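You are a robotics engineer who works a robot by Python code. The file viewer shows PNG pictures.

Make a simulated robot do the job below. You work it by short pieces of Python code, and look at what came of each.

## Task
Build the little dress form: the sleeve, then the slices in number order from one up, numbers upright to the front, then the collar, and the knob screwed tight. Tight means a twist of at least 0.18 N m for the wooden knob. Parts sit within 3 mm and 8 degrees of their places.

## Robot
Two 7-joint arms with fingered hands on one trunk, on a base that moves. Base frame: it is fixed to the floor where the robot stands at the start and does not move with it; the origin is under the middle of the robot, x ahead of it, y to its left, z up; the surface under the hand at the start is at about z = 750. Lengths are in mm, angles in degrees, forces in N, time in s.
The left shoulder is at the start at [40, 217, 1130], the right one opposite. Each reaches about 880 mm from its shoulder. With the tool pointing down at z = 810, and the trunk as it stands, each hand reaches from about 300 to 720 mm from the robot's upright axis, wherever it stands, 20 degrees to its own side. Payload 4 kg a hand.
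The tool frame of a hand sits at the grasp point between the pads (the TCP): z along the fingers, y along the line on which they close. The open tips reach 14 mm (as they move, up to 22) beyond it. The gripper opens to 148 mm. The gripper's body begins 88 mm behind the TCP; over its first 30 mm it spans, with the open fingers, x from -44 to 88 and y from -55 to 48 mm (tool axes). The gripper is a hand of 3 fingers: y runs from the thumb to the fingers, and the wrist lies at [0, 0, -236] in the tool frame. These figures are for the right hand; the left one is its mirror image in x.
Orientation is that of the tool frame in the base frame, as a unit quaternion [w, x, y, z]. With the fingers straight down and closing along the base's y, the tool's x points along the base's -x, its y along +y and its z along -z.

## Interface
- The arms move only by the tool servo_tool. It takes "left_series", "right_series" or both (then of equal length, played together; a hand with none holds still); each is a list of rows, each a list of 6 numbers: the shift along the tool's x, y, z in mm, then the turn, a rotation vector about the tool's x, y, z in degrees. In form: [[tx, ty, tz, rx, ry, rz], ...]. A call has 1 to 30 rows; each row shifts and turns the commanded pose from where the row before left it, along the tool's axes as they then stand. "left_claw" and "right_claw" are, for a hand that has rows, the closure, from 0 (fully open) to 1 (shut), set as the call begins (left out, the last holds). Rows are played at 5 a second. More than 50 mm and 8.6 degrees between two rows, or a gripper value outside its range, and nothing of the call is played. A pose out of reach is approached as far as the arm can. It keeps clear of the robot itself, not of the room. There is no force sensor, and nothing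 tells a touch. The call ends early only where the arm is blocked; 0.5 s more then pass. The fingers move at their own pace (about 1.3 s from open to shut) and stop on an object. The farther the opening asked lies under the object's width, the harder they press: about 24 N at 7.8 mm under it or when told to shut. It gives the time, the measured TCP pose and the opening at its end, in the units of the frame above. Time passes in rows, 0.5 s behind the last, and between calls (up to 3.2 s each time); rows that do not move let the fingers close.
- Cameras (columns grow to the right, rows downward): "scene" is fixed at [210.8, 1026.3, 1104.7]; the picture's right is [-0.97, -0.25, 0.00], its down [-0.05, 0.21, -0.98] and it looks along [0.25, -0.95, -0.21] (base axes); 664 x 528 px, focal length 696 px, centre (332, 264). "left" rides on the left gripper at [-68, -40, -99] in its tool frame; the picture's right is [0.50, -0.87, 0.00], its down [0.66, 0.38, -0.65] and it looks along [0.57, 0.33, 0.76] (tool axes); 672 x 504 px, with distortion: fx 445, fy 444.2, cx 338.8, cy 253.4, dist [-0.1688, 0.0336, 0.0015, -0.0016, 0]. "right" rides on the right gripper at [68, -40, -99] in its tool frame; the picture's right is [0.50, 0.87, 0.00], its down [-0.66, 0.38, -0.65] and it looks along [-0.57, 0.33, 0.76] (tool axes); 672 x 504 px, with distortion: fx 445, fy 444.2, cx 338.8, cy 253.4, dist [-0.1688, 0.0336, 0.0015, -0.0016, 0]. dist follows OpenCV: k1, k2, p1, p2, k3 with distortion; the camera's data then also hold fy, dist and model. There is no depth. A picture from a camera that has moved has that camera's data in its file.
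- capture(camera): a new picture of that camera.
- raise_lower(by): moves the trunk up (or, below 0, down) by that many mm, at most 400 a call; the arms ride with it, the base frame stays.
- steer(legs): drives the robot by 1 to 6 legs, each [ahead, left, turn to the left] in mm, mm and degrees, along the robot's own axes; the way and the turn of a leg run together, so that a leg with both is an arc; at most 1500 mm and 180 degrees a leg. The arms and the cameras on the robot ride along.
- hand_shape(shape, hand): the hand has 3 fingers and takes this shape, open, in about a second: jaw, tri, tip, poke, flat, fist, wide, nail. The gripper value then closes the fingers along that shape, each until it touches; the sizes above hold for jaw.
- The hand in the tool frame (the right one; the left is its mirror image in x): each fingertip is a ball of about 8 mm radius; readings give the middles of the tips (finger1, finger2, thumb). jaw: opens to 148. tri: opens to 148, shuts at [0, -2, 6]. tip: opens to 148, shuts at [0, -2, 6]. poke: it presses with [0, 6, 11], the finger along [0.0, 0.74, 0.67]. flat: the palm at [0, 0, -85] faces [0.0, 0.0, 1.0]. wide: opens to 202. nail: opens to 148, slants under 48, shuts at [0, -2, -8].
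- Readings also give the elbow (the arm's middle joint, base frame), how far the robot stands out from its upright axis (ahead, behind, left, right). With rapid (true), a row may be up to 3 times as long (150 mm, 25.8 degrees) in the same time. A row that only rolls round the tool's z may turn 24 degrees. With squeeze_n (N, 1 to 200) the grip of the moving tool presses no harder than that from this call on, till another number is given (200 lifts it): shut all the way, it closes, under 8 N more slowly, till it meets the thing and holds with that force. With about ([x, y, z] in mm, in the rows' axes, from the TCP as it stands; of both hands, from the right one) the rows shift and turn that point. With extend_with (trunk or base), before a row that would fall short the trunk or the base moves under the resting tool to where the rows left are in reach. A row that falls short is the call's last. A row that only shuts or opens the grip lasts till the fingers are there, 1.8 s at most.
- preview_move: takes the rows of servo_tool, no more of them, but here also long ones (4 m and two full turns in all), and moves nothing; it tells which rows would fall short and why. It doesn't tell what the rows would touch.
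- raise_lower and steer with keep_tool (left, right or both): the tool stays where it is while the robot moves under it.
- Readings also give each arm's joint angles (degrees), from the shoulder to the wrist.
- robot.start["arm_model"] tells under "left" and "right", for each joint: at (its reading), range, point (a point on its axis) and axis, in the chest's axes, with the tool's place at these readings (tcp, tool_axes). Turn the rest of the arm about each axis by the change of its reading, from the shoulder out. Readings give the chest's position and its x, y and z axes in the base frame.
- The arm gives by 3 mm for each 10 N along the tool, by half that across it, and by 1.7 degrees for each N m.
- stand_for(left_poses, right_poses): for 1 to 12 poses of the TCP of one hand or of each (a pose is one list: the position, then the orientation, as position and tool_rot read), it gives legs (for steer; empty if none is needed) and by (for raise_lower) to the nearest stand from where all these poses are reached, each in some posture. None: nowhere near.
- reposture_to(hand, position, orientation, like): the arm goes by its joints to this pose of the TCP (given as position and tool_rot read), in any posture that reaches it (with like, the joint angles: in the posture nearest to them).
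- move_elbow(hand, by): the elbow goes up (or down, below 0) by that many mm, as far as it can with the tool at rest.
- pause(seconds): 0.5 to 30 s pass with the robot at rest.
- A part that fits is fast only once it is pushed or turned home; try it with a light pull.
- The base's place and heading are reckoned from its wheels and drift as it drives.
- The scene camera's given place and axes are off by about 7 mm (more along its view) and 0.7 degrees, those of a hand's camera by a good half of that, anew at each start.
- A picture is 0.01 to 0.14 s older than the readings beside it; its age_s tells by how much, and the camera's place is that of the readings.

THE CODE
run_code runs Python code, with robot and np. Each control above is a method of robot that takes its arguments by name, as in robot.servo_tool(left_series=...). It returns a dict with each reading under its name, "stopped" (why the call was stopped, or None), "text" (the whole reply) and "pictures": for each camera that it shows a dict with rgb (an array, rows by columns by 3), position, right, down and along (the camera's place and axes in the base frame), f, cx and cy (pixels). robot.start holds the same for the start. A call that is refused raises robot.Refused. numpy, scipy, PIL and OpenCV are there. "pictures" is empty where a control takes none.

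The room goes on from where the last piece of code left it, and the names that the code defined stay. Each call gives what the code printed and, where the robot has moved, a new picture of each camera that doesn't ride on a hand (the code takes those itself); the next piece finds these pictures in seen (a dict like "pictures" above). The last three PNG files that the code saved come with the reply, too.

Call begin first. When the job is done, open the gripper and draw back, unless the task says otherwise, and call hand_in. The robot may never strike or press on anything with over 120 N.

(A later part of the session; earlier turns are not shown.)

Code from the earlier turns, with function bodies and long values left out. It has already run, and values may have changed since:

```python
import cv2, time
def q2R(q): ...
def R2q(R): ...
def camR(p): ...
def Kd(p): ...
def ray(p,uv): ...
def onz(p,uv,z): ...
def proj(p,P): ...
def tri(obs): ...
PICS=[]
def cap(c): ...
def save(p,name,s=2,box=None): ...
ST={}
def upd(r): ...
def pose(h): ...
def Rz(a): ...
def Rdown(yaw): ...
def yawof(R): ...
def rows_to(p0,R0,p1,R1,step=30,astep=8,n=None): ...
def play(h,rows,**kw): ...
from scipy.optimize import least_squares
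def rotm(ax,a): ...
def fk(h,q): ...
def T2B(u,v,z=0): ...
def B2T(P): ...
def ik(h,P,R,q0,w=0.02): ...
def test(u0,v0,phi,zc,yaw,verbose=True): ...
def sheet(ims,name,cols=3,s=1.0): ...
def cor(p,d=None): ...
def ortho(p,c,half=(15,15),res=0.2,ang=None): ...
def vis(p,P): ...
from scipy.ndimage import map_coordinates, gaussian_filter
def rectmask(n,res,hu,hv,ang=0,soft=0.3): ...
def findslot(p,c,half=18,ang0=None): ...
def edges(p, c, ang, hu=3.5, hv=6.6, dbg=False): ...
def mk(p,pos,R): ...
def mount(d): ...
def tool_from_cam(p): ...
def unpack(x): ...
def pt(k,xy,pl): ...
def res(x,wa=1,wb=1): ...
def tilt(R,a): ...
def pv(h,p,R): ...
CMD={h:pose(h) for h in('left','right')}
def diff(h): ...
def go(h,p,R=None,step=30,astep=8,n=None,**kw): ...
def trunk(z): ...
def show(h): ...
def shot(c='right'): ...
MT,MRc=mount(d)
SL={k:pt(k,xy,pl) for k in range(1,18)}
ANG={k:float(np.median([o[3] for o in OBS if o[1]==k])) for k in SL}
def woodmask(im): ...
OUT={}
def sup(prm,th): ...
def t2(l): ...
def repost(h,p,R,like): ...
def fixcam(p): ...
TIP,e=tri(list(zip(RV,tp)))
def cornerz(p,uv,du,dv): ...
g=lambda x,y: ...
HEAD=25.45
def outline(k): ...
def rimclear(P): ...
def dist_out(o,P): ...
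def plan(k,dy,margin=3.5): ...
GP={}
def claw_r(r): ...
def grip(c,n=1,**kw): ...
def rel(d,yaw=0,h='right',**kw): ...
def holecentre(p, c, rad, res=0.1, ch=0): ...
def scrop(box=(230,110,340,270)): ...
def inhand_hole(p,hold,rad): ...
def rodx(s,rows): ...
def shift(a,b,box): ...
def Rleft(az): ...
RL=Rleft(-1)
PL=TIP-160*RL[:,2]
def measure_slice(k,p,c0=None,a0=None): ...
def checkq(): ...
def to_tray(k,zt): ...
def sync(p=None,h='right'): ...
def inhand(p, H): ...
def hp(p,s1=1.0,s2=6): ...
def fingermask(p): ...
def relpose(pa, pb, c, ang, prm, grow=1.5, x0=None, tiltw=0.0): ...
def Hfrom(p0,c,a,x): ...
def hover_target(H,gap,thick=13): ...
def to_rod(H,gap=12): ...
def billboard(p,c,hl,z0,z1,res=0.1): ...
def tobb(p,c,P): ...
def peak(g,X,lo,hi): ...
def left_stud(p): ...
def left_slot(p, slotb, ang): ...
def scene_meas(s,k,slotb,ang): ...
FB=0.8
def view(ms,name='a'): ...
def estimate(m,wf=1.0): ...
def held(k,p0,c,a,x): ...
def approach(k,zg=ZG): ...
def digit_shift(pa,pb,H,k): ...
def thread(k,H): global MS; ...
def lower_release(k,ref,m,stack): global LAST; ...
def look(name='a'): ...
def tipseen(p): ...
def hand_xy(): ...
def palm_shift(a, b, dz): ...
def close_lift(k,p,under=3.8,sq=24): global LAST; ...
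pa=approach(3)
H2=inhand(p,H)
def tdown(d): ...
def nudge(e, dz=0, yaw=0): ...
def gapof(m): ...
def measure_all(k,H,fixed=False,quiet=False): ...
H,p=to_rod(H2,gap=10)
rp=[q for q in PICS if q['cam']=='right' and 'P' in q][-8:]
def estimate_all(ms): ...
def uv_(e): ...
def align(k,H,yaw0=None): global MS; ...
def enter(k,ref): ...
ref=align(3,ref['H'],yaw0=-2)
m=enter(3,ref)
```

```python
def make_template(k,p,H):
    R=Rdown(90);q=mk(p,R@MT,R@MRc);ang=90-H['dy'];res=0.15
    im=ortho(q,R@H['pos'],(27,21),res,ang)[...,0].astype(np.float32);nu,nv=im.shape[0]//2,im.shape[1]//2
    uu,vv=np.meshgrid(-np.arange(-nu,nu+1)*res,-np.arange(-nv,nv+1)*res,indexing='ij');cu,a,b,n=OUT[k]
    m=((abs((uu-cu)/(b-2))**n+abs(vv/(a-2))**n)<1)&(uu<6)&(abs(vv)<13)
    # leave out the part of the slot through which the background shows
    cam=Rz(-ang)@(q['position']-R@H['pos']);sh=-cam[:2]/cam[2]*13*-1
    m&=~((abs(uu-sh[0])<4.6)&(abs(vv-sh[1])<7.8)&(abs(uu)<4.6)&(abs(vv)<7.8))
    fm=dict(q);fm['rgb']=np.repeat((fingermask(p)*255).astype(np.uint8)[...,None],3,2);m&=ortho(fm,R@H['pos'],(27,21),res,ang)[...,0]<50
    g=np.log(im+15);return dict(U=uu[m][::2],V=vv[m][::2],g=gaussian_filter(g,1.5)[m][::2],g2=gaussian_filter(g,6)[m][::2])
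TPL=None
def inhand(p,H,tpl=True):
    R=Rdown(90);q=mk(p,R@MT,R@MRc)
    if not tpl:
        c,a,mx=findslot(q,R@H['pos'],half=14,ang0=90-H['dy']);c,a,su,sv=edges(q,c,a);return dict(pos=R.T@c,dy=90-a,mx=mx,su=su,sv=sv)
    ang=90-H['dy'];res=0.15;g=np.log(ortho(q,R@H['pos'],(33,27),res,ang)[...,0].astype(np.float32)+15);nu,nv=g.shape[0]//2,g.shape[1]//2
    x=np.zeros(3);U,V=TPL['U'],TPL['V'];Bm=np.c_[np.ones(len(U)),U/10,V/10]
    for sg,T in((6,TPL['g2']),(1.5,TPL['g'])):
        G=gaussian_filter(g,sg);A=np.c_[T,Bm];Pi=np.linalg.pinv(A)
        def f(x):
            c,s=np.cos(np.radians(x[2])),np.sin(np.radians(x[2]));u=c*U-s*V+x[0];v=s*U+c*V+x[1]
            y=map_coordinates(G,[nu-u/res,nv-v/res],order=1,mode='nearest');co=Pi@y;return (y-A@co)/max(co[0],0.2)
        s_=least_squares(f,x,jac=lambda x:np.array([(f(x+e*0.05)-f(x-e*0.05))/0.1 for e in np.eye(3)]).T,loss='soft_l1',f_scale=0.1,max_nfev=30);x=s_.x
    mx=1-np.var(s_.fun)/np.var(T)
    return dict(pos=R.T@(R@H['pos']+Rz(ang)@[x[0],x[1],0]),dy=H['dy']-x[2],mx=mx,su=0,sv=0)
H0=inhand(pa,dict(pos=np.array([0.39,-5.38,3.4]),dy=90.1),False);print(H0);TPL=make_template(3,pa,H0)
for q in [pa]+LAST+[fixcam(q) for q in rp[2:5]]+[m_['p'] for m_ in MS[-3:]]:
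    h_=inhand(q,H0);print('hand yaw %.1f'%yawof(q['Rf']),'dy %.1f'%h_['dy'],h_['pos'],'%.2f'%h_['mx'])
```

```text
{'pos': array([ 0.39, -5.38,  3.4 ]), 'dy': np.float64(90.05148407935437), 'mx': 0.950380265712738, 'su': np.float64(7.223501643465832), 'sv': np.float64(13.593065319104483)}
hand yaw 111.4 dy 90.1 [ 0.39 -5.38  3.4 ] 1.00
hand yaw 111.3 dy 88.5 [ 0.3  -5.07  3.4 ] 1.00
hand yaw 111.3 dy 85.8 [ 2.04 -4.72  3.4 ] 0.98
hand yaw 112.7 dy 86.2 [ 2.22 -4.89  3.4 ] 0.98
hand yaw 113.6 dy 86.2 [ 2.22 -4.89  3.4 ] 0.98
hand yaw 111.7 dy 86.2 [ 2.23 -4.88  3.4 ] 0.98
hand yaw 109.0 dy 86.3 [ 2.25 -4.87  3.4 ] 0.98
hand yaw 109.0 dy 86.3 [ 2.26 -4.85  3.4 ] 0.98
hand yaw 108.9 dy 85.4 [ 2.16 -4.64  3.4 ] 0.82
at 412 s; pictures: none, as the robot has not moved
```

```python
def lower_release(k,ref,m,stack,zmin=990):
    H=ref['H'];p=m['p'];zb=(p['Pf']+p['Rf']@H['pos'])[2]-13
    zend=max(zmin-H['pos'][2]-13,stack+1.5);zs=[z for z in(TIP[2]-30,TIP[2]-45) if z>zend+4]+[zend]
    for i,z in enumerate(zs):
        tdown(zb-z)
        p=fixcam(shot());e=p['Pf']+p['Rf']@H['pos']-[0,0,13]-TIP;zb=TIP[2]+e[2];d,mx=digit_shift(ref['p'],p,H,k);print('  bottom %.1f'%zb,'digit shift',d,'%.2f'%mx)
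        assert np.linalg.norm(d)<2.2 or mx<0.6,'rides up'
    global LAST;LAST=[p]
    grip(claw_r(GP[k]['r']+6));upd(robot.pause(seconds=0.5));p=fixcam(shot());LAST.append(p);sync(p)
    trunk(1315);sync();go('right',np.r_[CMD['right'][0][:2],1105],step=20)
ref['H']=inhand(ref['p'],H0);sync(m['p']);P,R=CMD['right'];dyaw=HEAD+ref['H']['dy']-yawof(R);sl=R@ref['H']['pos'];d=sl-Rz(dyaw)@sl+np.r_[-0.7*ref['e'],0];print(dyaw,d)
rel(d,yaw=dyaw,n=3);m=measure_all(3,ref['H'],True)
def stackz(k): return 816+13*k
lower_release(3,ref,m,stackz(2));sheet(LAST,'a',2,0.7)
```

```text
2.7693360724995415 [ 0.07 -1.02  0.  ]
  read [ -0.6   1.2 -14.1] yaw -0.3 |L -1.9 (-1.2) m0.44 gap -2.5 |S f 2.8/1 b 3.2/15 (0.2) rod -5.7
  bottom 1027.5 digit shift [-0.4  0. ] 0.99
  bottom 1009.9 digit shift [-0.2  0. ] 0.96
  bottom 972.8 digit shift [-0.2  0. ] 0.95
at 424 s; pictures: scene, a.png
```

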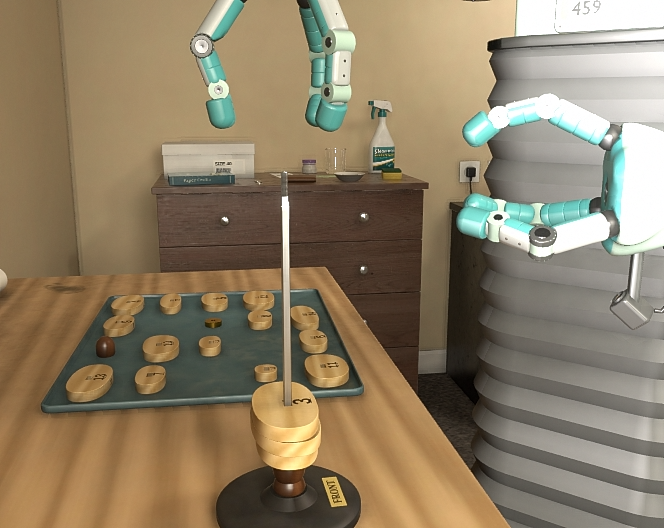

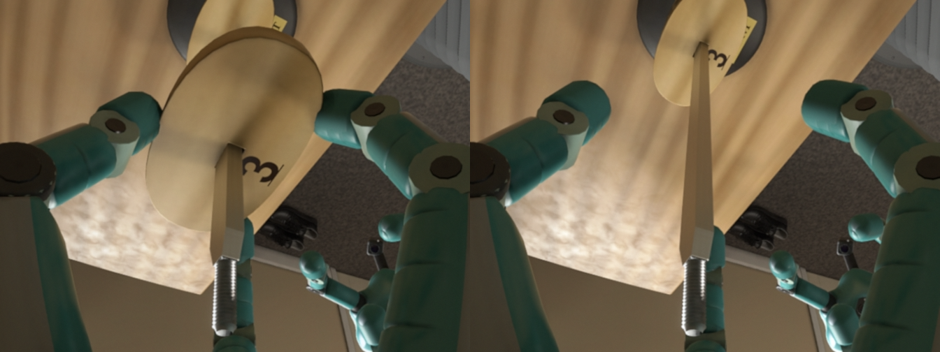

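```python
def close_lift(k,p,under=3.8,sq=24):
    global TPL,LAST
    c,a,mx,su,sv=measure_slice(k,p)
    H=dict(pos=p['Rf'].T@(c-p['Pf']),dy=yawof(p['Rf'])-a)
    zc=0.5*H['pos'][2]+0.5*3.0;H['pos']=MT+(H['pos']-MT)*(zc-MT[2])/(H['pos'][2]-MT[2]);H=inhand(p,H,False)
    H['dy']=0.5*H['dy']+0.5*(yawof(p['Rf'])-ANG[k]);TPL=make_template(k,p,H)
    grip(claw_r(GP[k]['r']-under),squeeze_n=sq);p1=fixcam(shot());H1=inhand(p1,H)
    rel([0,0,10],step=5);rel([0,0,30],step=15);p2=fixcam(shot());H2=inhand(p2,H1)
    print('  hand: before',H['pos'].round(1),'%.1f'%H['dy'],'closed',H1['pos'][:2].round(1),'%.1f'%H1['dy'],'lifted',H2['pos'][:2].round(1),'%.1f'%H2['dy'],'mx %.2f'%H2['mx'],'r-asked',(np.hypot(*np.array(ST['right_fingertips'])[:,:2].T)-(GP[k]['r']-under)).round(1))
    sync(p2);LAST=[p1,p2]
    assert H2['mx']>0.8 and np.linalg.norm(H2['pos']-H1['pos'])<3.2,'slice moved in the hand'
    return H2
def fixleft():
    P,R=pose('left');CMD['left']=(P,R)
    if np.linalg.norm(P-PL)>7: go('left',PL,RL,step=10)
def align(k,H):
    global MS;MS=[]
    fixleft()
    m=measure_all(k,H,quiet=True);MS.append(m);e,b=estimate_all(MS);sync(m['p'])
    nudge(-e,3.5-gapof(m),HEAD-m['ang'])
    for i in range(7):
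        m=measure_all(k,m['H'],quiet=True);MS.append(m);e,b=estimate_all(MS);eu,ev=uv_(e)
        if (abs(eu)<0.45 and abs(ev)<1.1) or i==6: break
        nudge(-0.8*e)
    print('  aligned in %d: u %.2f v %.2f yaw %.1f'%(i+1,eu,ev,m['ang']-HEAD),'bias',b.round(1),'| read',m['e0'].round(1),'L %.1f m%.2f gap %.1f'%(m['l1'],m['mx'],m['gapL']),'S f %.1f/%.0f b %.1f/%.0f rod %.1f'%(m['l2f'],m['out'][0][1],m['l2b'],m['out'][1][1],m['lrod']));m['bias']=b;m['e']=e
    assert abs(eu)<0.8 and abs(ev)<1.8 and abs(m['ang']-HEAD)<2 and m['mx']>0.75
    return m
def enter(k,ref):
    tdown(gapof(ref)+4)
    m=measure_all(k,ref['H'],True,True);d,mx=digit_shift(ref['p'],m['p'],ref['H'],k);MS.append(m)
    assert np.linalg.norm(d)<1.5,('rides up at 4',d)
    tdown(11)
    m=measure_all(k,ref['H'],True,True);d2,mx=digit_shift(ref['p'],m['p'],ref['H'],k);print('  entered, digit shifts',d,d2);MS.append(m)
    assert np.linalg.norm(d2)<1.8,'rides up'
    return m
def view(ms,name='a',w=300):
    ims=[]
    for m in ms: ims+=[cv2.resize(m['im'].astype(np.uint8),(w,w),interpolation=cv2.INTER_AREA),cv2.resize(m['im2'][:800,150:950].astype(np.uint8),(w,w),interpolation=cv2.INTER_AREA),cv2.resize(m['p']['rgb'][60:330,210:480],(w,w),interpolation=cv2.INTER_CUBIC)]
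    sheet(ims,name,min(6,len(ims)),1 if len(ims)<6 else 0.85)
for k in (4,5,7,8,9,10,12,13,15,16,17): GP[k]=plan(k,30)
for k in (4,9,13): GP[k]['m']=3
k=4;to_tray(k,1160);show('right');pa=approach(k);H=close_lift(k,pa);H,p=to_rod(H,gap=10);ref=align(k,H);m=enter(k,ref);view([ref,m])
```

```text
right T [ 781.6 -401.   834.8] yaw 50.9 dif [ 6.02  4.45 -0.2   0.1   0.05  0.61] gap 75.0 q [  84   87 -107   50  -99   86   43] chest z 1163.5
  at slice: err [-0.11 -0.25  0.25] tries 2
  hand: before [7.8 4.4 2.8] 29.9 closed [7.7 6. ] 27.3 lifted [7.6 6. ] 28.2 mx 0.98 r-asked [ 1.6 -1.4 -0.2]
  hover err [-1.87  2.75  1.59] yaw 0.66 [7.21 6.12 2.81] 28.52
  aligned in 7: u 1.69 v 0.66 yaw -35.3 bias [ 0.7  0.2 -0.2  0.2] | read [0.8 2.  4.6] L 8.6 m0.34 gap 4.1 S f -5.3/94 b -1.5/20 rod -9.2
Traceback (most recent call last):
  File "code63", line 43, in <module>
    k=4;to_tray(k,1160);show('right');pa=approach(k);H=close_lift(k,pa);H,p=to_rod(H,gap=10);ref=align(k,H);m=enter(k,ref);view([ref,m])
                                                                                                 ~~~~~^^^^^
  File "code63", line 27, in align
    assert abs(eu)<0.8 and abs(ev)<1.8 and abs(m['ang']-HEAD)<2 and m['mx']>0.75
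           ^^^^^^^^^^^^^^^^^^^^^^^^^^^^^^^^^^^^^^^^^^^^^^^^^^^^^^^^^^^^^^^^^^^^^
AssertionError
at 476 s; pictures: scene
```

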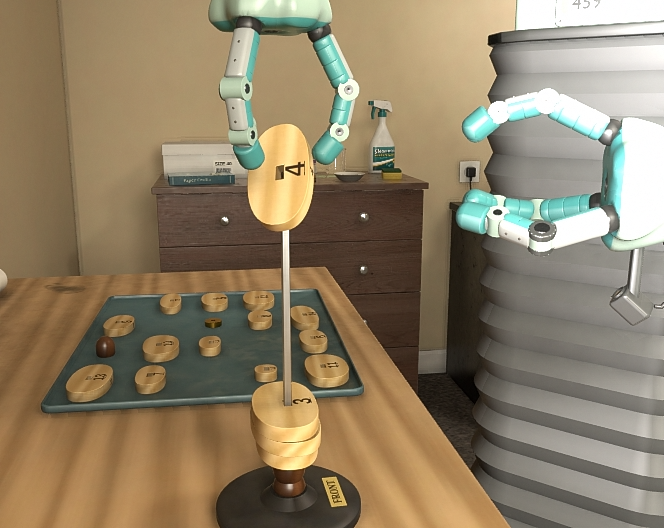

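```python
for m_ in MS: print(m_['e0'].round(1),m_['H']['pos'].round(1),'%.1f %.2f'%(m_['H']['dy'],m_['H']['mx']),'L %.1f %.2f gap %.1f'%(m_['l1'],m_['mx'],m_['gapL']),m_['p']['Pf'].round(1))
print(ST['right_fingertips'],GP[4]['r'])
sheet([cv2.resize(m_['s']['rgb'][110:240,220:350],(260,260),interpolation=cv2.INTER_CUBIC) for m_ in MS[:6]]+[cv2.resize(m_['pl']['rgb'][::-1,::-1][304:504,232:432],(260,260),interpolation=cv2.INTER_CUBIC) for m_ in MS[:6]],'b',6,1)
p=fixcam(shot());pl_=cap('left');s=cap('scene')
sheet([p['rgb'],cv2.resize(pl_['rgb'][::-1,::-1][264:504,170:490],(672,504),interpolation=cv2.INTER_CUBIC)],'a',2,1.1)
```

```text
[ 1.5 -2.4  8.6] [7.2 6.5 2.8] 27.9 0.93 L 3.1 0.93 gap 7.3 [ 402.5  469.3 1081.1]
[-1.2  0.4  6.1] [7.4 5.3 2.8] 29.8 0.92 L 0.6 0.90 gap 4.8 [ 398.9  472.9 1078.7]
[ 7.9 -5.1  5.3] [ 6.7 -4.5  2.8] 62.4 -3.61 L 14.0 0.38 gap -4.1 [ 399.7  472.7 1077.9]
[1.9 3.6 5.4] [ 3.4 -1.6  2.8] 53.4 0.10 L 1.1 0.27 gap -4.6 [ 394.  477. 1078.]
[-6.3  3.1  4.5] [6.8 5.2 2.8] 71.9 0.36 L 1.4 0.26 gap -2.6 [ 393.3  475.1 1077.1]
[-4.6  4.3  5.5] [5.6 8.3 2.8] 75.0 0.48 L 7.2 0.30 gap 4.7 [ 396.8  473.5 1078.1]
[-0.7  3.   5.2] [3.7 8.8 2.8] 64.0 0.42 L 0.5 0.29 gap -3.9 [ 400.1  470.4 1077.7]
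[0.8 2.  4.6] [3.3 8.  2.8] 63.1 0.34 L 8.6 0.34 gap 4.1 [ 400.6  469.6 1077.2]
[[33.1, 18.7, 6.0], [-32.4, 19.0, 4.8], [-0.1, -38.1, 5.9]] 42.42013916090562
at 476 s; pictures: scene, b.png, a.png
```

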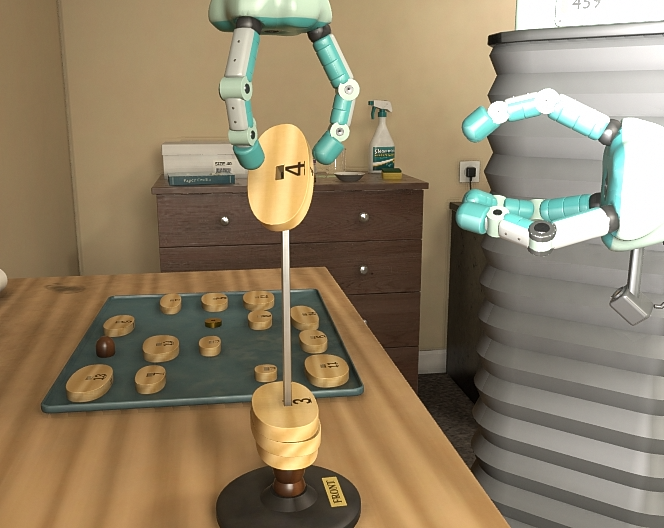

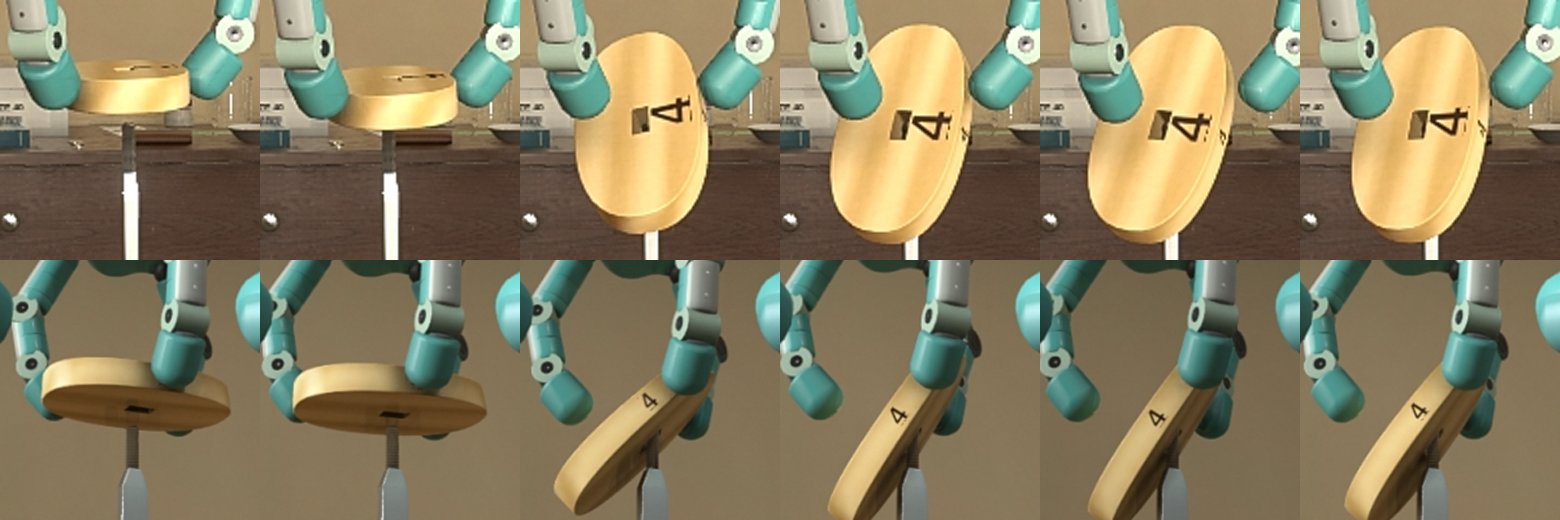

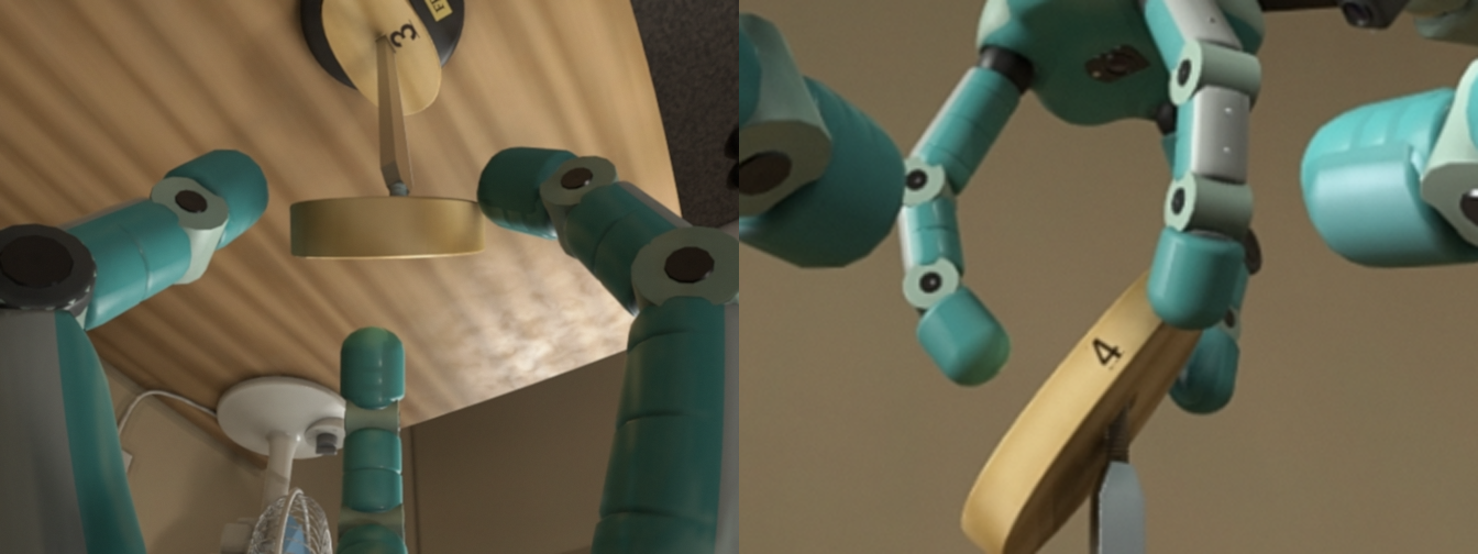

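```python
for r_ in (42,47,55,70): grip(claw_r(r_))
p=fixcam(shot());sync(p);rel([0,0,50],step=8);p=fixcam(shot());pl_=cap('left');s=cap('scene')
imL,L,Z,n,d=billboard(pl_,TIP,60,-60,60,0.2);imS,L,Z,n2,d2=billboard(s,TIP,60,-60,60,0.2)
print(left_stud(pl_),n,n2,p['Pf'],yawof(p['Rf']))
ims=[imL.astype(np.uint8).copy(),imS.astype(np.uint8).copy()]
for im in ims:
    for t in range(0,601,50): im[t,:8]=(255,0,0);im[:8,t]=(255,0,0)
sheet(ims+[cv2.resize(p['rgb'][0:300,190:490],(601,601),interpolation=cv2.INTER_CUBIC)],'a',3,0.85)
```

```text
(np.float64(-7.762066312958943), np.float64(-26.12954741975001), np.float64(-4.139570782550763), np.float64(6.72413262591833)) [-0.02 -1.    0.  ] [-0.95 -0.31  0.  ] [ 401.14  468.02 1128.27] 53.282734619162014
at 482 s; pictures: scene, a.png
```

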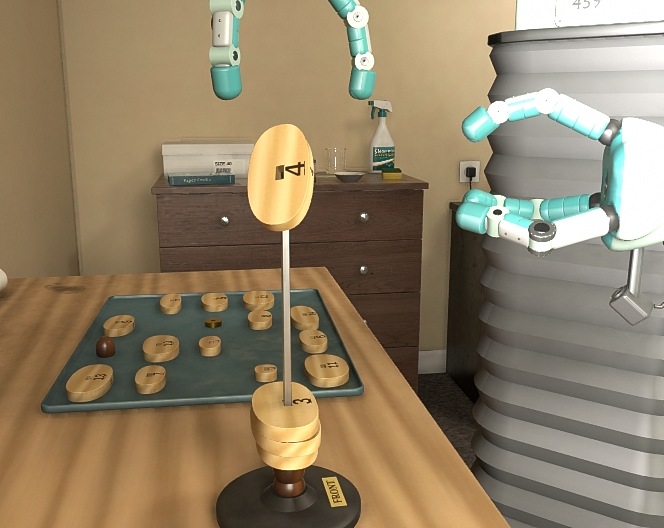

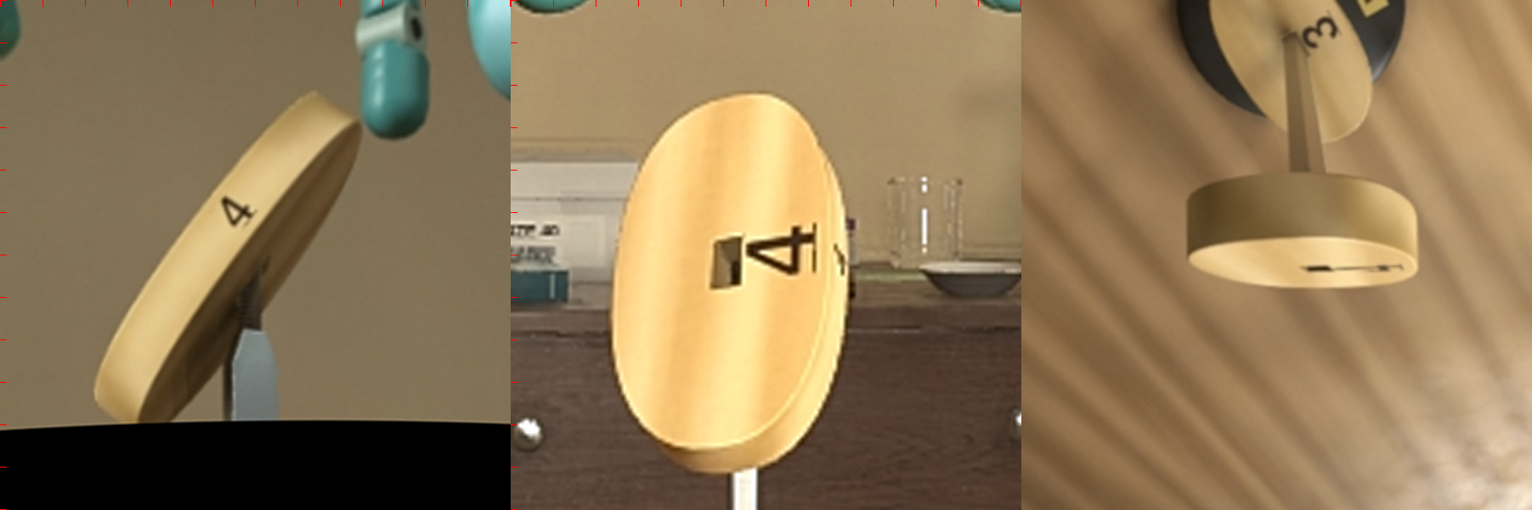

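```python
grip(0.0)
def fing(x,y,z,step=3,yaw=60):
    R=Rdown(yaw);go('right',TIP+[x,y,z]-R@np.array([-71,41,6.]),R,step=step)
def look2(name='a'):
    p=fixcam(shot());pl_=cap('left');s=cap('scene')
    imL,L,Z,n,d=billboard(pl_,TIP,60,-45,60,0.25);imS,L,Z,n2,d2=billboard(s,TIP,60,-45,60,0.25)
    f=p['Pf']+p['Rf']@np.array([-71,41,6.])-TIP;print('finger',f.round(1));return p,[imL.astype(np.uint8),imS.astype(np.uint8)]
sync(fixcam(shot()))
fing(0,14,68,step=15);p,i0=look2();sync(p)
fing(0,10,42,step=5);p,i1=look2();sync(p)
sheet(i0+i1,'a',4,0.8)
```

```text
finger [ 0.2 15.7 67.9]
finger [ 1.   9.  39.8]
at 488 s; pictures: scene, a.png
```

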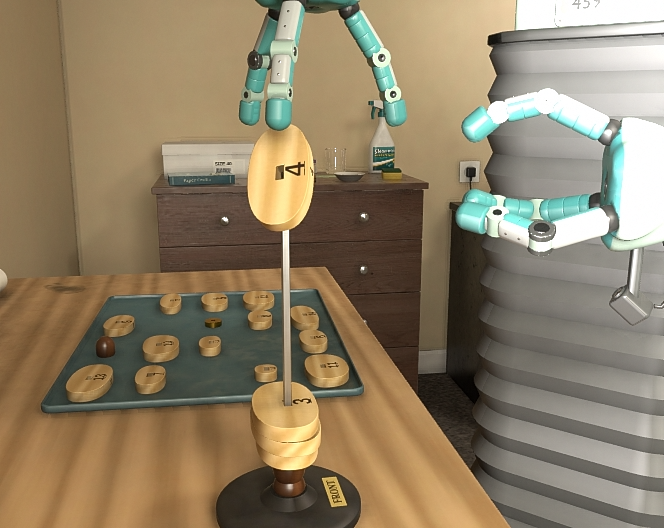

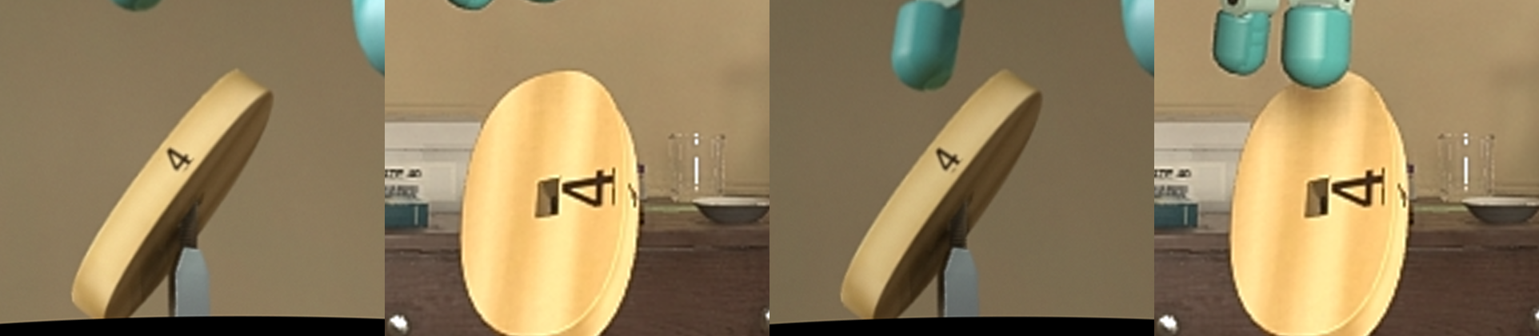

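```python
fing(0,-2,33,step=2);p,i0=look2()
fing(0,-10,30,step=1.5);p,i1=look2()
sheet(i0+i1,'a',4,0.8)
```

```text
finger [-1.1 -1.7 35.4]
finger [-1.  -9.7 32.2]
at 492 s; pictures: scene, a.png
```

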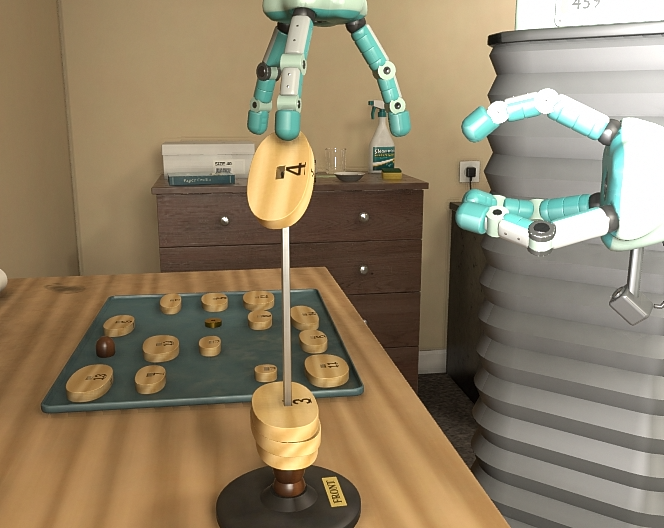

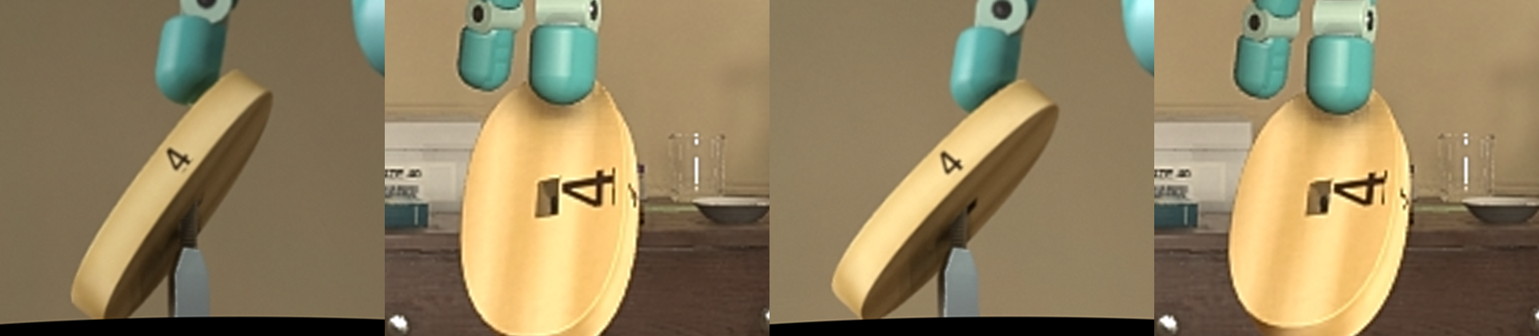

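```python
fing(0,-16,24,step=1.5);p,i0=look2()
fing(0,-22,16,step=1.5);p,i1=look2()
sheet(i0+i1,'a',4,0.8)
```

```text
finger [ -2.6 -15.7  26.1]
finger [ -1.  -22.7  18.3]
at 496 s; pictures: scene, a.png
```

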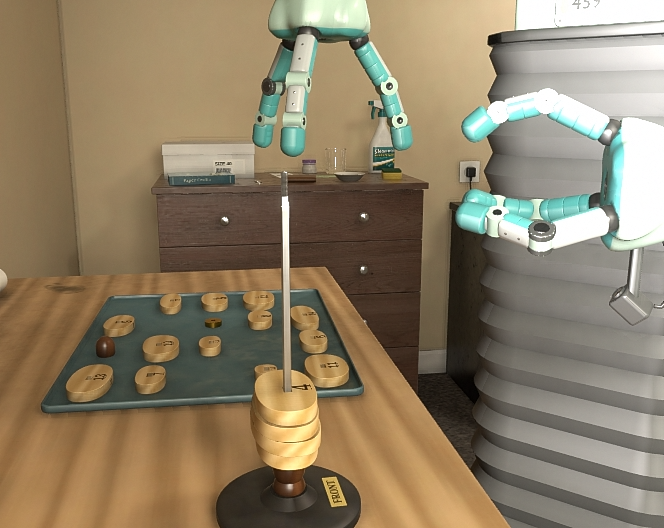

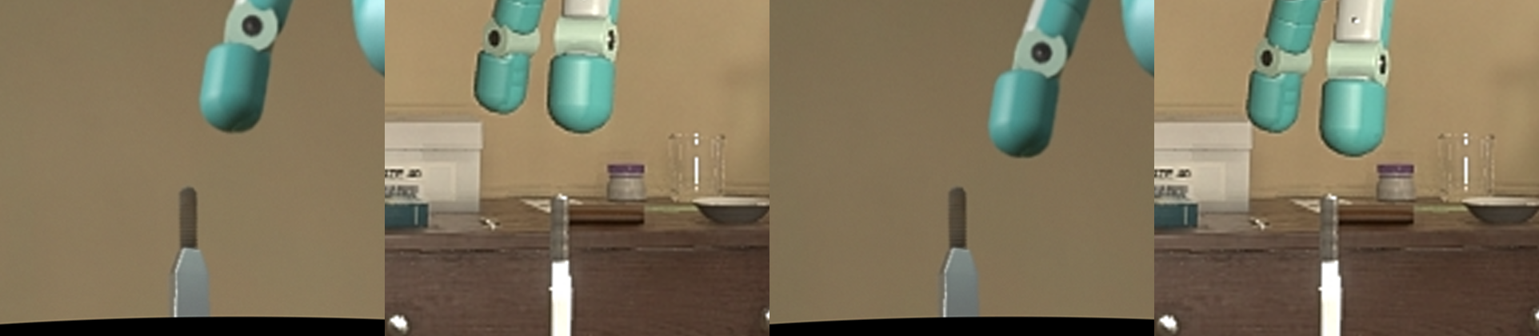

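```python
sync();rel([0,0,35],step=10)
def seat(k,p,zs=766.6):
    sync(p);rel([0,0,zs-min(p['Pf'][2],770.5)],n=2);p2=fixcam(shot())
    c,a,mx,su,sv=measure_slice(k,p);x=relpose(p,p2,c,a,OUT[k],tiltw=10);print('  seat: asked %.1f, went %.1f, z read %.1f'%(min(p['Pf'][2],770.5)-zs,x[2],p2['Pf'][2]));return p2
def close_lift(k,p,under=3.8,sq=24):
    global TPL,LAST
    c,a,mx,su,sv=measure_slice(k,p)
    H=dict(pos=p['Rf'].T@(c-p['Pf']),dy=yawof(p['Rf'])-a)
    zc=2.4;H['pos']=MT+(H['pos']-MT)*(zc-MT[2])/(H['pos'][2]-MT[2]);H=inhand(p,H,False)
    H['dy']=0.5*H['dy']+0.5*(yawof(p['Rf'])-ANG[k]);TPL=make_template(k,p,H)
    grip(claw_r(GP[k]['r']-under),squeeze_n=sq);p1=fixcam(shot());H1=inhand(p1,H)
    rel([0,0,12],step=4);rel([0,0,28],step=14);p2=fixcam(shot());H2=inhand(p2,H1)
    print('  hand: before',H['pos'].round(1),'%.1f'%H['dy'],'closed',H1['pos'][:2].round(1),'%.1f'%H1['dy'],'lifted',H2['pos'][:2].round(1),'%.1f'%H2['dy'],'mx %.2f'%H2['mx'],'r-asked',(np.hypot(*np.array(ST['right_fingertips'])[:,:2].T)-(GP[k]['r']-under)).round(1))
    sync(p2);LAST=[p1,p2]
    assert H2['mx']>0.8 and np.linalg.norm(H2['pos']-H1['pos'])<3.2,'slice moved in the hand'
    return H2
k=5;to_tray(k,1180);show('right');pa=approach(k);pa=seat(k,pa);H=close_lift(k,pa)
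rel([0,0,-20],step=10);p0=fixcam(shot());c=p0['Pf']+p0['Rf']@H['pos'];a=yawof(p0['Rf'])-H['dy']
for i in range(3):
    for j in range(3): nudge(np.array([1,-1])*(-1)**j*1.0)
    p=fixcam(shot());H=inhand(p,H);print(H['pos'],'%.1f %.2f'%(H['dy'],H['mx']),relpose(p0,p,c,a,OUT[k]),np.hypot(*np.array(ST['right_fingertips'])[:,:2].T)-(GP[k]['r']-3.8))
sheet([LAST[0],p0,p],'a',3,0.7)
```

```text
right T [ 617.4 -395.8  834.3] yaw 56.6 dif [-3.81  0.55 -0.7   0.05  0.16  0.05] gap 68.2 q [  92  114 -112   99 -118   83   64] chest z 1182.7
  at slice: err [ 0.36  0.27 -0.23] tries 1
  seat: asked 3.0, went 0.3, z read 769.2
  hand: before [6.9 2.7 2.4] 29.9 closed [7.1 7.2] 31.0 lifted [6.8 6.7] 30.4 mx 0.97 r-asked [ 3.3  0.2 -2.5]
[8.72 4.36 2.4 ] 33.3 0.28 [ 0.35  4.07 -9.97 22.51 -3.25 -9.51] [-0.38  0.12  0.21]
[8.95 5.66 2.4 ] 32.1 0.14 [ -1.01   4.97 -10.35  22.72  -3.84  -9.63] [-0.38  0.12  0.21]
[8.87 6.82 2.4 ] 32.1 0.04 [-2.06  5.54 -9.87 22.15 -4.42 -9.61] [-0.38  0.12  0.21]
at 533 s; pictures: scene, a.png
```

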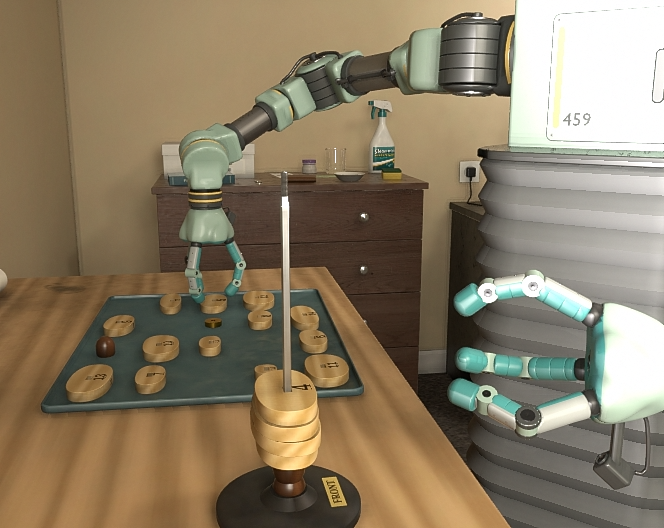

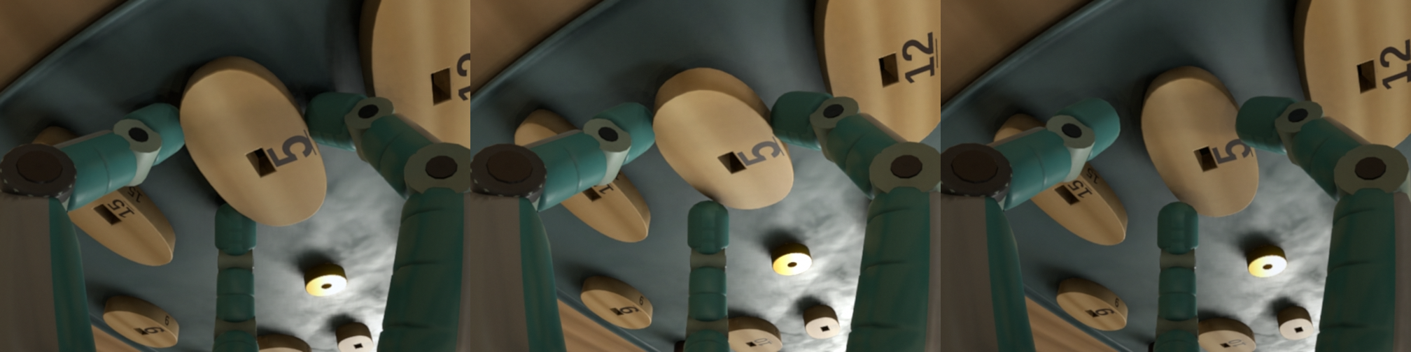

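```python
def refind(k,dy=90):
    p=fixcam(shot());c,a,mx=findslot(p,SL[k],half=22,ang0=ANG[k]);c,a,su,sv=edges(p,c,a);print('  refound',c-SL[k],'%.1f'%(a-ANG[k]),'%.2f %.2f %.2f'%(mx,su,sv))
    assert mx>0.8;SL[k]=c;ANG[k]=a;GP[k]=plan(k,dy);print('  clearance nb %.1f rim %.1f'%(GP[k]['nb'],GP[k]['rim']));sync(p);return p
sync();rel([0,0,40],step=15,right_claw=claw_r(GP[5]['r']+3.5))
p=refind(5)
go('right',np.r_[GP[5]['C'][:2],835],Rdown(GP[5]['yaw']));p=refind(5)
for j in (6,7,8,9,10,11,12,14,15,16,17): GP[j]=plan(j,90)
pa=approach(k);pa=seat(k,pa,768);H=close_lift(k,pa)
rel([0,0,-22],step=10);p0=fixcam(shot());c=p0['Pf']+p0['Rf']@H['pos'];a=yawof(p0['Rf'])-H['dy']
for i in range(3):
    for j in range(3): nudge(np.array([1,-1])*(-1)**j*1.0)
    p=fixcam(shot());H=inhand(p,H);print(H['pos'],'%.1f %.2f'%(H['dy'],H['mx']),relpose(p0,p,c,a,OUT[k]),np.hypot(*np.array(ST['right_fingertips'])[:,:2].T)-(GP[k]['r']-3.8))
sheet([LAST[0],p0,p],'a',3,0.7)
```

```text
refound [-2.37 10.45  0.  ] -7.1 0.91 7.09 13.24
  clearance nb 13.9 rim 27.2
  refound [-0.39  0.59  0.  ] -1.0 0.93 7.06 13.29
  clearance nb 14.0 rim 28.4
  at slice: err [ 0.93 -0.06 -0.07] tries 1
  seat: asked 1.5, went 0.2, z read 769.0
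  hand: before [ 1.1 -7.6  2.4] 90.2 closed [-14.8  -5.1] 74.2 lifted [-13.   -3.6] 66.3 mx 0.50 r-asked [ 2.9  0.6 -2.3]
Traceback (most recent call last):
  File "code70", line 9, in <module>
    pa=approach(k);pa=seat(k,pa,768);H=close_lift(k,pa)
                                       ~~~~~~~~~~^^^^^^
  File "code69", line 16, in close_lift
    assert H2['mx']>0.8 and np.linalg.norm(H2['pos']-H1['pos'])<3.2,'slice moved in the hand'
           ^^^^^^^^^^^^^^^^^^^^^^^^^^^^^^^^^^^^^^^^^^^^^^^^^^^^^^^^
AssertionError: slice moved in the hand
at 548 s; pictures: scene
```

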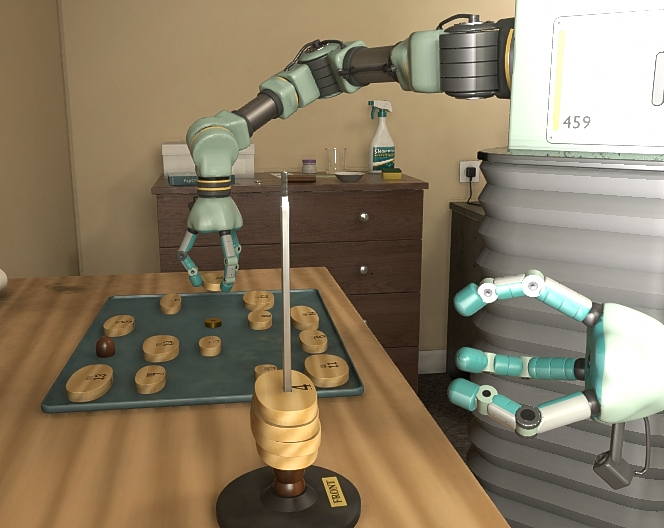

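```python
print(ST['right_fingertips'],GP[5])
sheet([pa]+LAST,'a',3,0.8)
```

```text
[[33.8, 16.7, 6.5], [-31.1, 16.8, 5.8], [0.1, -32.5, 4.7]] {'C': array([ 713.71, -105.19,  766.29]), 'off': np.float64(-6.165762508367207), 'r': np.float64(38.59402557820023), 'yaw': np.float64(108.34339291353788), 'dy': 90, 'nb': np.float64(14.032572982681952), 'rim': np.float64(28.40444169935938)}
at 548 s; pictures: a.png
```

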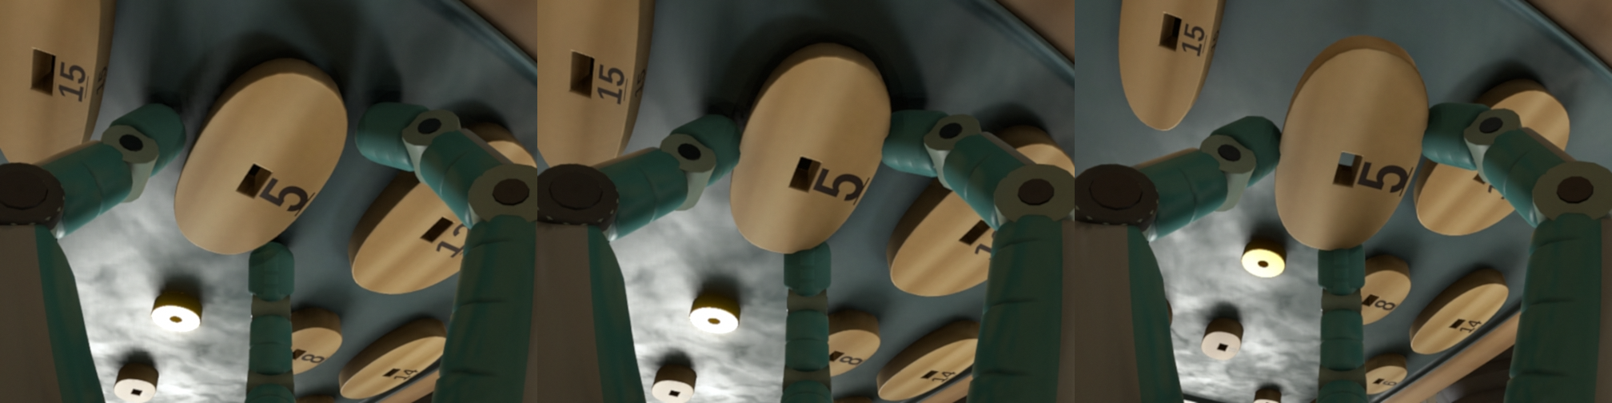

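```python
rel([0,0,-25],step=10);rel([0,0,-12],step=3);grip(claw_r(GP[5]['r']+10));rel([0,0,50],step=15)
def refind(k,dy=90,a0=None):
    p=fixcam(shot());best=None
    for da in (0,-20,20):
        c,a,mx=findslot(p,SL[k],half=24,ang0=ANG[k]+da)
        if best is None or mx>best[2]: best=(c,a,mx)
    c,a,mx=best;c,a,su,sv=edges(p,c,a);print('  refound',c-SL[k],'%.1f'%(a-ANG[k]),'%.2f %.2f %.2f'%(mx,su,sv))
    assert mx>0.8;SL[k]=c;ANG[k]=a;GP[k]=plan(k,dy);print('  clearance nb %.1f rim %.1f'%(GP[k]['nb'],GP[k]['rim']));sync(p);return p
p=refind(5);go('right',np.r_[GP[5]['C'][:2],825],Rdown(GP[5]['yaw']),right_claw=claw_r(GP[5]['r']+3.5));p=refind(5)
pa=approach(5,770.0)
def tips():
    t=np.array(ST['right_fingertips']);return 'r '+str(np.hypot(t[:,0],t[:,1]).round(1))+' az '+str((np.degrees(np.arctan2(t[:,1],t[:,0]))-[30,150,-90]).round(1))+' z '+str(t[:,2])
c,a,mx,su,sv=measure_slice(5,pa);H=dict(pos=pa['Rf'].T@(c-pa['Pf']),dy=yawof(pa['Rf'])-a);TPL=make_template(5,pa,H);print(H,GP[5]['r'],tips())
ims=[]
for d in (1.0,-0.8,-2.6):
    grip(claw_r(GP[5]['r']+d),squeeze_n=24);p=fixcam(shot());H=inhand(p,H);print('asked %.1f'%(GP[5]['r']+d),tips(),'gap',ST['right_finger_gap'],H['pos'][:2],'%.1f'%H['dy']);ims.append(p['rgb'][40:380,130:560])
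sheet(ims,'a',3,1.1)
```

```text
refound [ -0.64 -10.89   0.  ] 19.1 0.94 7.00 13.39
  clearance nb 7.2 rim 10.7
  refound [1.09 0.02 0.  ] 0.5 0.94 6.95 13.34
  clearance nb 7.7 rim 10.2
  at slice: err [ 1.02 -0.61  0.9 ] tries 1
{'pos': array([ 1.14, -6.58,  2.82]), 'dy': np.float64(90.39837903874331)} 38.59402557820026 r [42.4 41.6 42. ] az [-1.  -0.   0.8] z [5.4 5.7 6. ]
asked 39.6 r [39.3 39.6 40. ] az [ 0.3  1.3 -0.3] z [5.4 6.3 5.7] gap 62.2 [-0.07 -7.11] 92.0
asked 37.8 r [37.6 37.6 37.7] az [ 0.3 -0.7  0.6] z [5.8 5.9 5.1] gap 61.3 [-0.68 -6.41] 90.9
asked 36.0 r [34.4 34.5 37.2] az [1.2 1.2 0. ] z [6.2 5.1 6.7] gap 56.8 [ 0.79 -7.89] 89.1
at 565 s; pictures: scene, a.png
```

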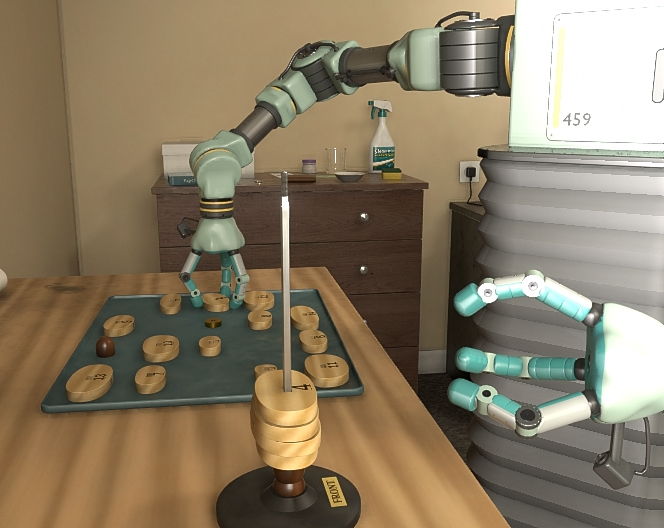

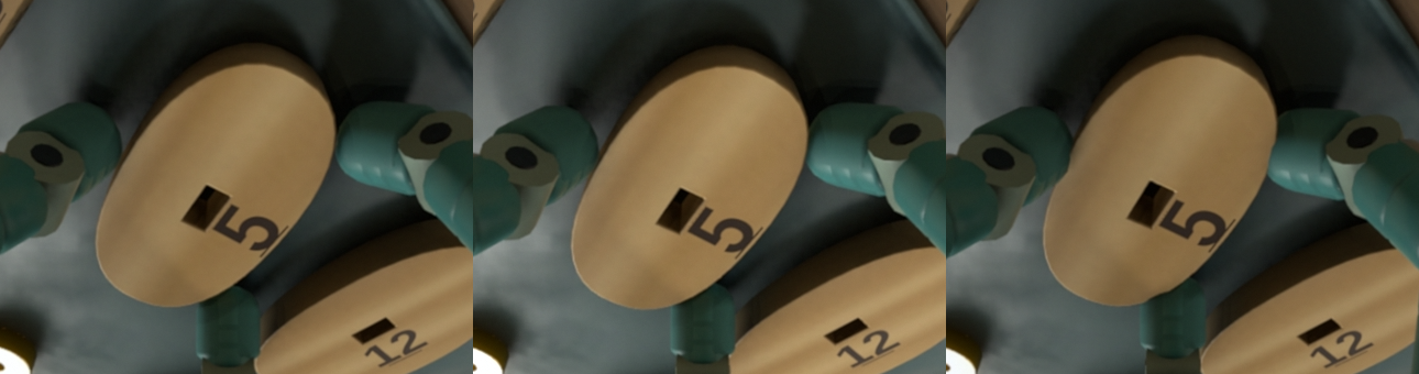

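```python
def holdtest(k,H,n=3,lift=14):
    rel([0,0,lift],step=4);p0=fixcam(shot());H=inhand(p0,H);print('  lifted',tips(),H['pos'][:2],'%.1f %.2f'%(H['dy'],H['mx']))
    c=p0['Pf']+p0['Rf']@H['pos'];a=yawof(p0['Rf'])-H['dy'];x=None
    for i in range(n):
        for j in range(4): nudge(np.array([1,-1])*(-1)**j*1.0)
        p=fixcam(shot());H=inhand(p,H);x=relpose(p0,p,c,a,OUT[k],x0=x);print('  shaken',tips(),H['pos'][:2],'%.1f %.2f'%(H['dy'],H['mx']),x.round(1))
        if H['mx']<0.8: break
    return H,p0,p
H,p0,p=holdtest(5,H)
sheet([q['rgb'][40:380,130:560] for q in (p0,p)],'a',2,1.1)
```

```text
lifted r [34.1 34.5 37.5] az [-1.5  1.2 -0.2] z [4.  5.1 6. ] [ 1.02 -8.03] 89.0 1.00
  shaken r [34.  34.1 37.4] az [-1.8  0.7  0.6] z [4.7 5.3 5.8] [ 1.23 -8.28] 89.2 0.99 [ 0.3 -0.  -0.1  0.   0.9  0.1]
  shaken r [33.6 34.1 38.5] az [-0.4  0.7 -0.1] z [5.7 5.3 4.9] [ 1.18 -8.06] 88.7 1.00 [ 0.1 -0.1 -0.   0.5 -0.3  0. ]
  shaken r [33.6 34.1 38.5] az [-0.4  0.7 -0.1] z [5.7 5.3 4.9] [ 1.17 -8.06] 88.7 1.00 [ 0.1 -0.1 -0.   0.5 -0.3  0. ]
at 584 s; pictures: scene, a.png
```

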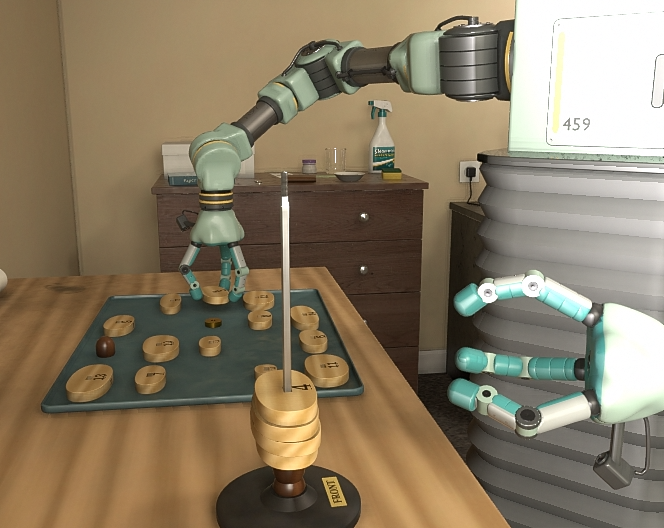

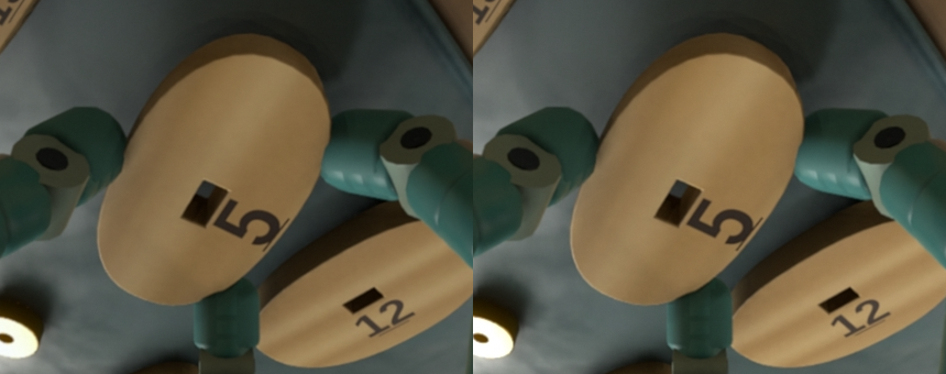

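```python
def guard(H,H0,what):
    assert H['mx']>0.85 and np.linalg.norm(H['pos']-H0['pos'])<1.6 and abs(H['dy']-H0['dy'])<3,('creep '+what,H,H0)
def align(k,H):
    global MS;MS=[];H0=H
    fixleft()
    m=measure_all(k,H,quiet=True);MS.append(m);e,b=estimate_all(MS);sync(m['p']);guard(m['H'],H0,'at hover');assert m['mx']>0.75
    nudge(-e,3.5-gapof(m),HEAD-m['ang'])
    for i in range(6):
        m=measure_all(k,m['H'],quiet=True);MS.append(m);guard(m['H'],H0,'aligning');e,b=estimate_all(MS);eu,ev=uv_(e)
        if (abs(eu)<0.5 and abs(ev)<1.2) or i==5: break
        nudge(-0.75*e)
    print('  aligned in %d: u %.2f v %.2f yaw %.1f'%(i+1,eu,ev,m['ang']-HEAD),'bias',b.round(1),'| read',m['e0'].round(1),'L %.1f m%.2f gap %.1f'%(m['l1'],m['mx'],m['gapL']),'S f %.1f/%.0f b %.1f/%.0f rod %.1f'%(m['l2f'],m['out'][0][1],m['l2b'],m['out'][1][1],m['lrod']));m['bias']=b;m['e']=e
    assert abs(eu)<0.8 and abs(ev)<1.8 and abs(m['ang']-HEAD)<2 and m['mx']>0.75
    return m
rel([0,0,25],step=12);H0=H;H,p=to_rod(H,gap=10);guard(H,H0,'carry');ref=align(5,H);m=enter(5,ref);view([ref,m])
```

```text
elbow [  68.  117.  -77.  100. -111.   97.  -16.] [  91.  116.  -86.  100. -128.  116.  -24.]
  hover err [ 0.19  0.02 -1.61] yaw 0.16 [ 1.31 -8.09  2.82] 89.05
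  aligned in 2: u 0.11 v -0.05 yaw -0.1 bias [ 0.7 -0.1  0.   0. ] | read [-0.4  1.1  4.1] L 0.1 m0.94 gap 3.5 S f -3.2/72 b -0.1/32 rod -5.7
  entered, digit shifts [0. 0.] [0. 0.]
at 608 s; pictures: scene, a.png
```

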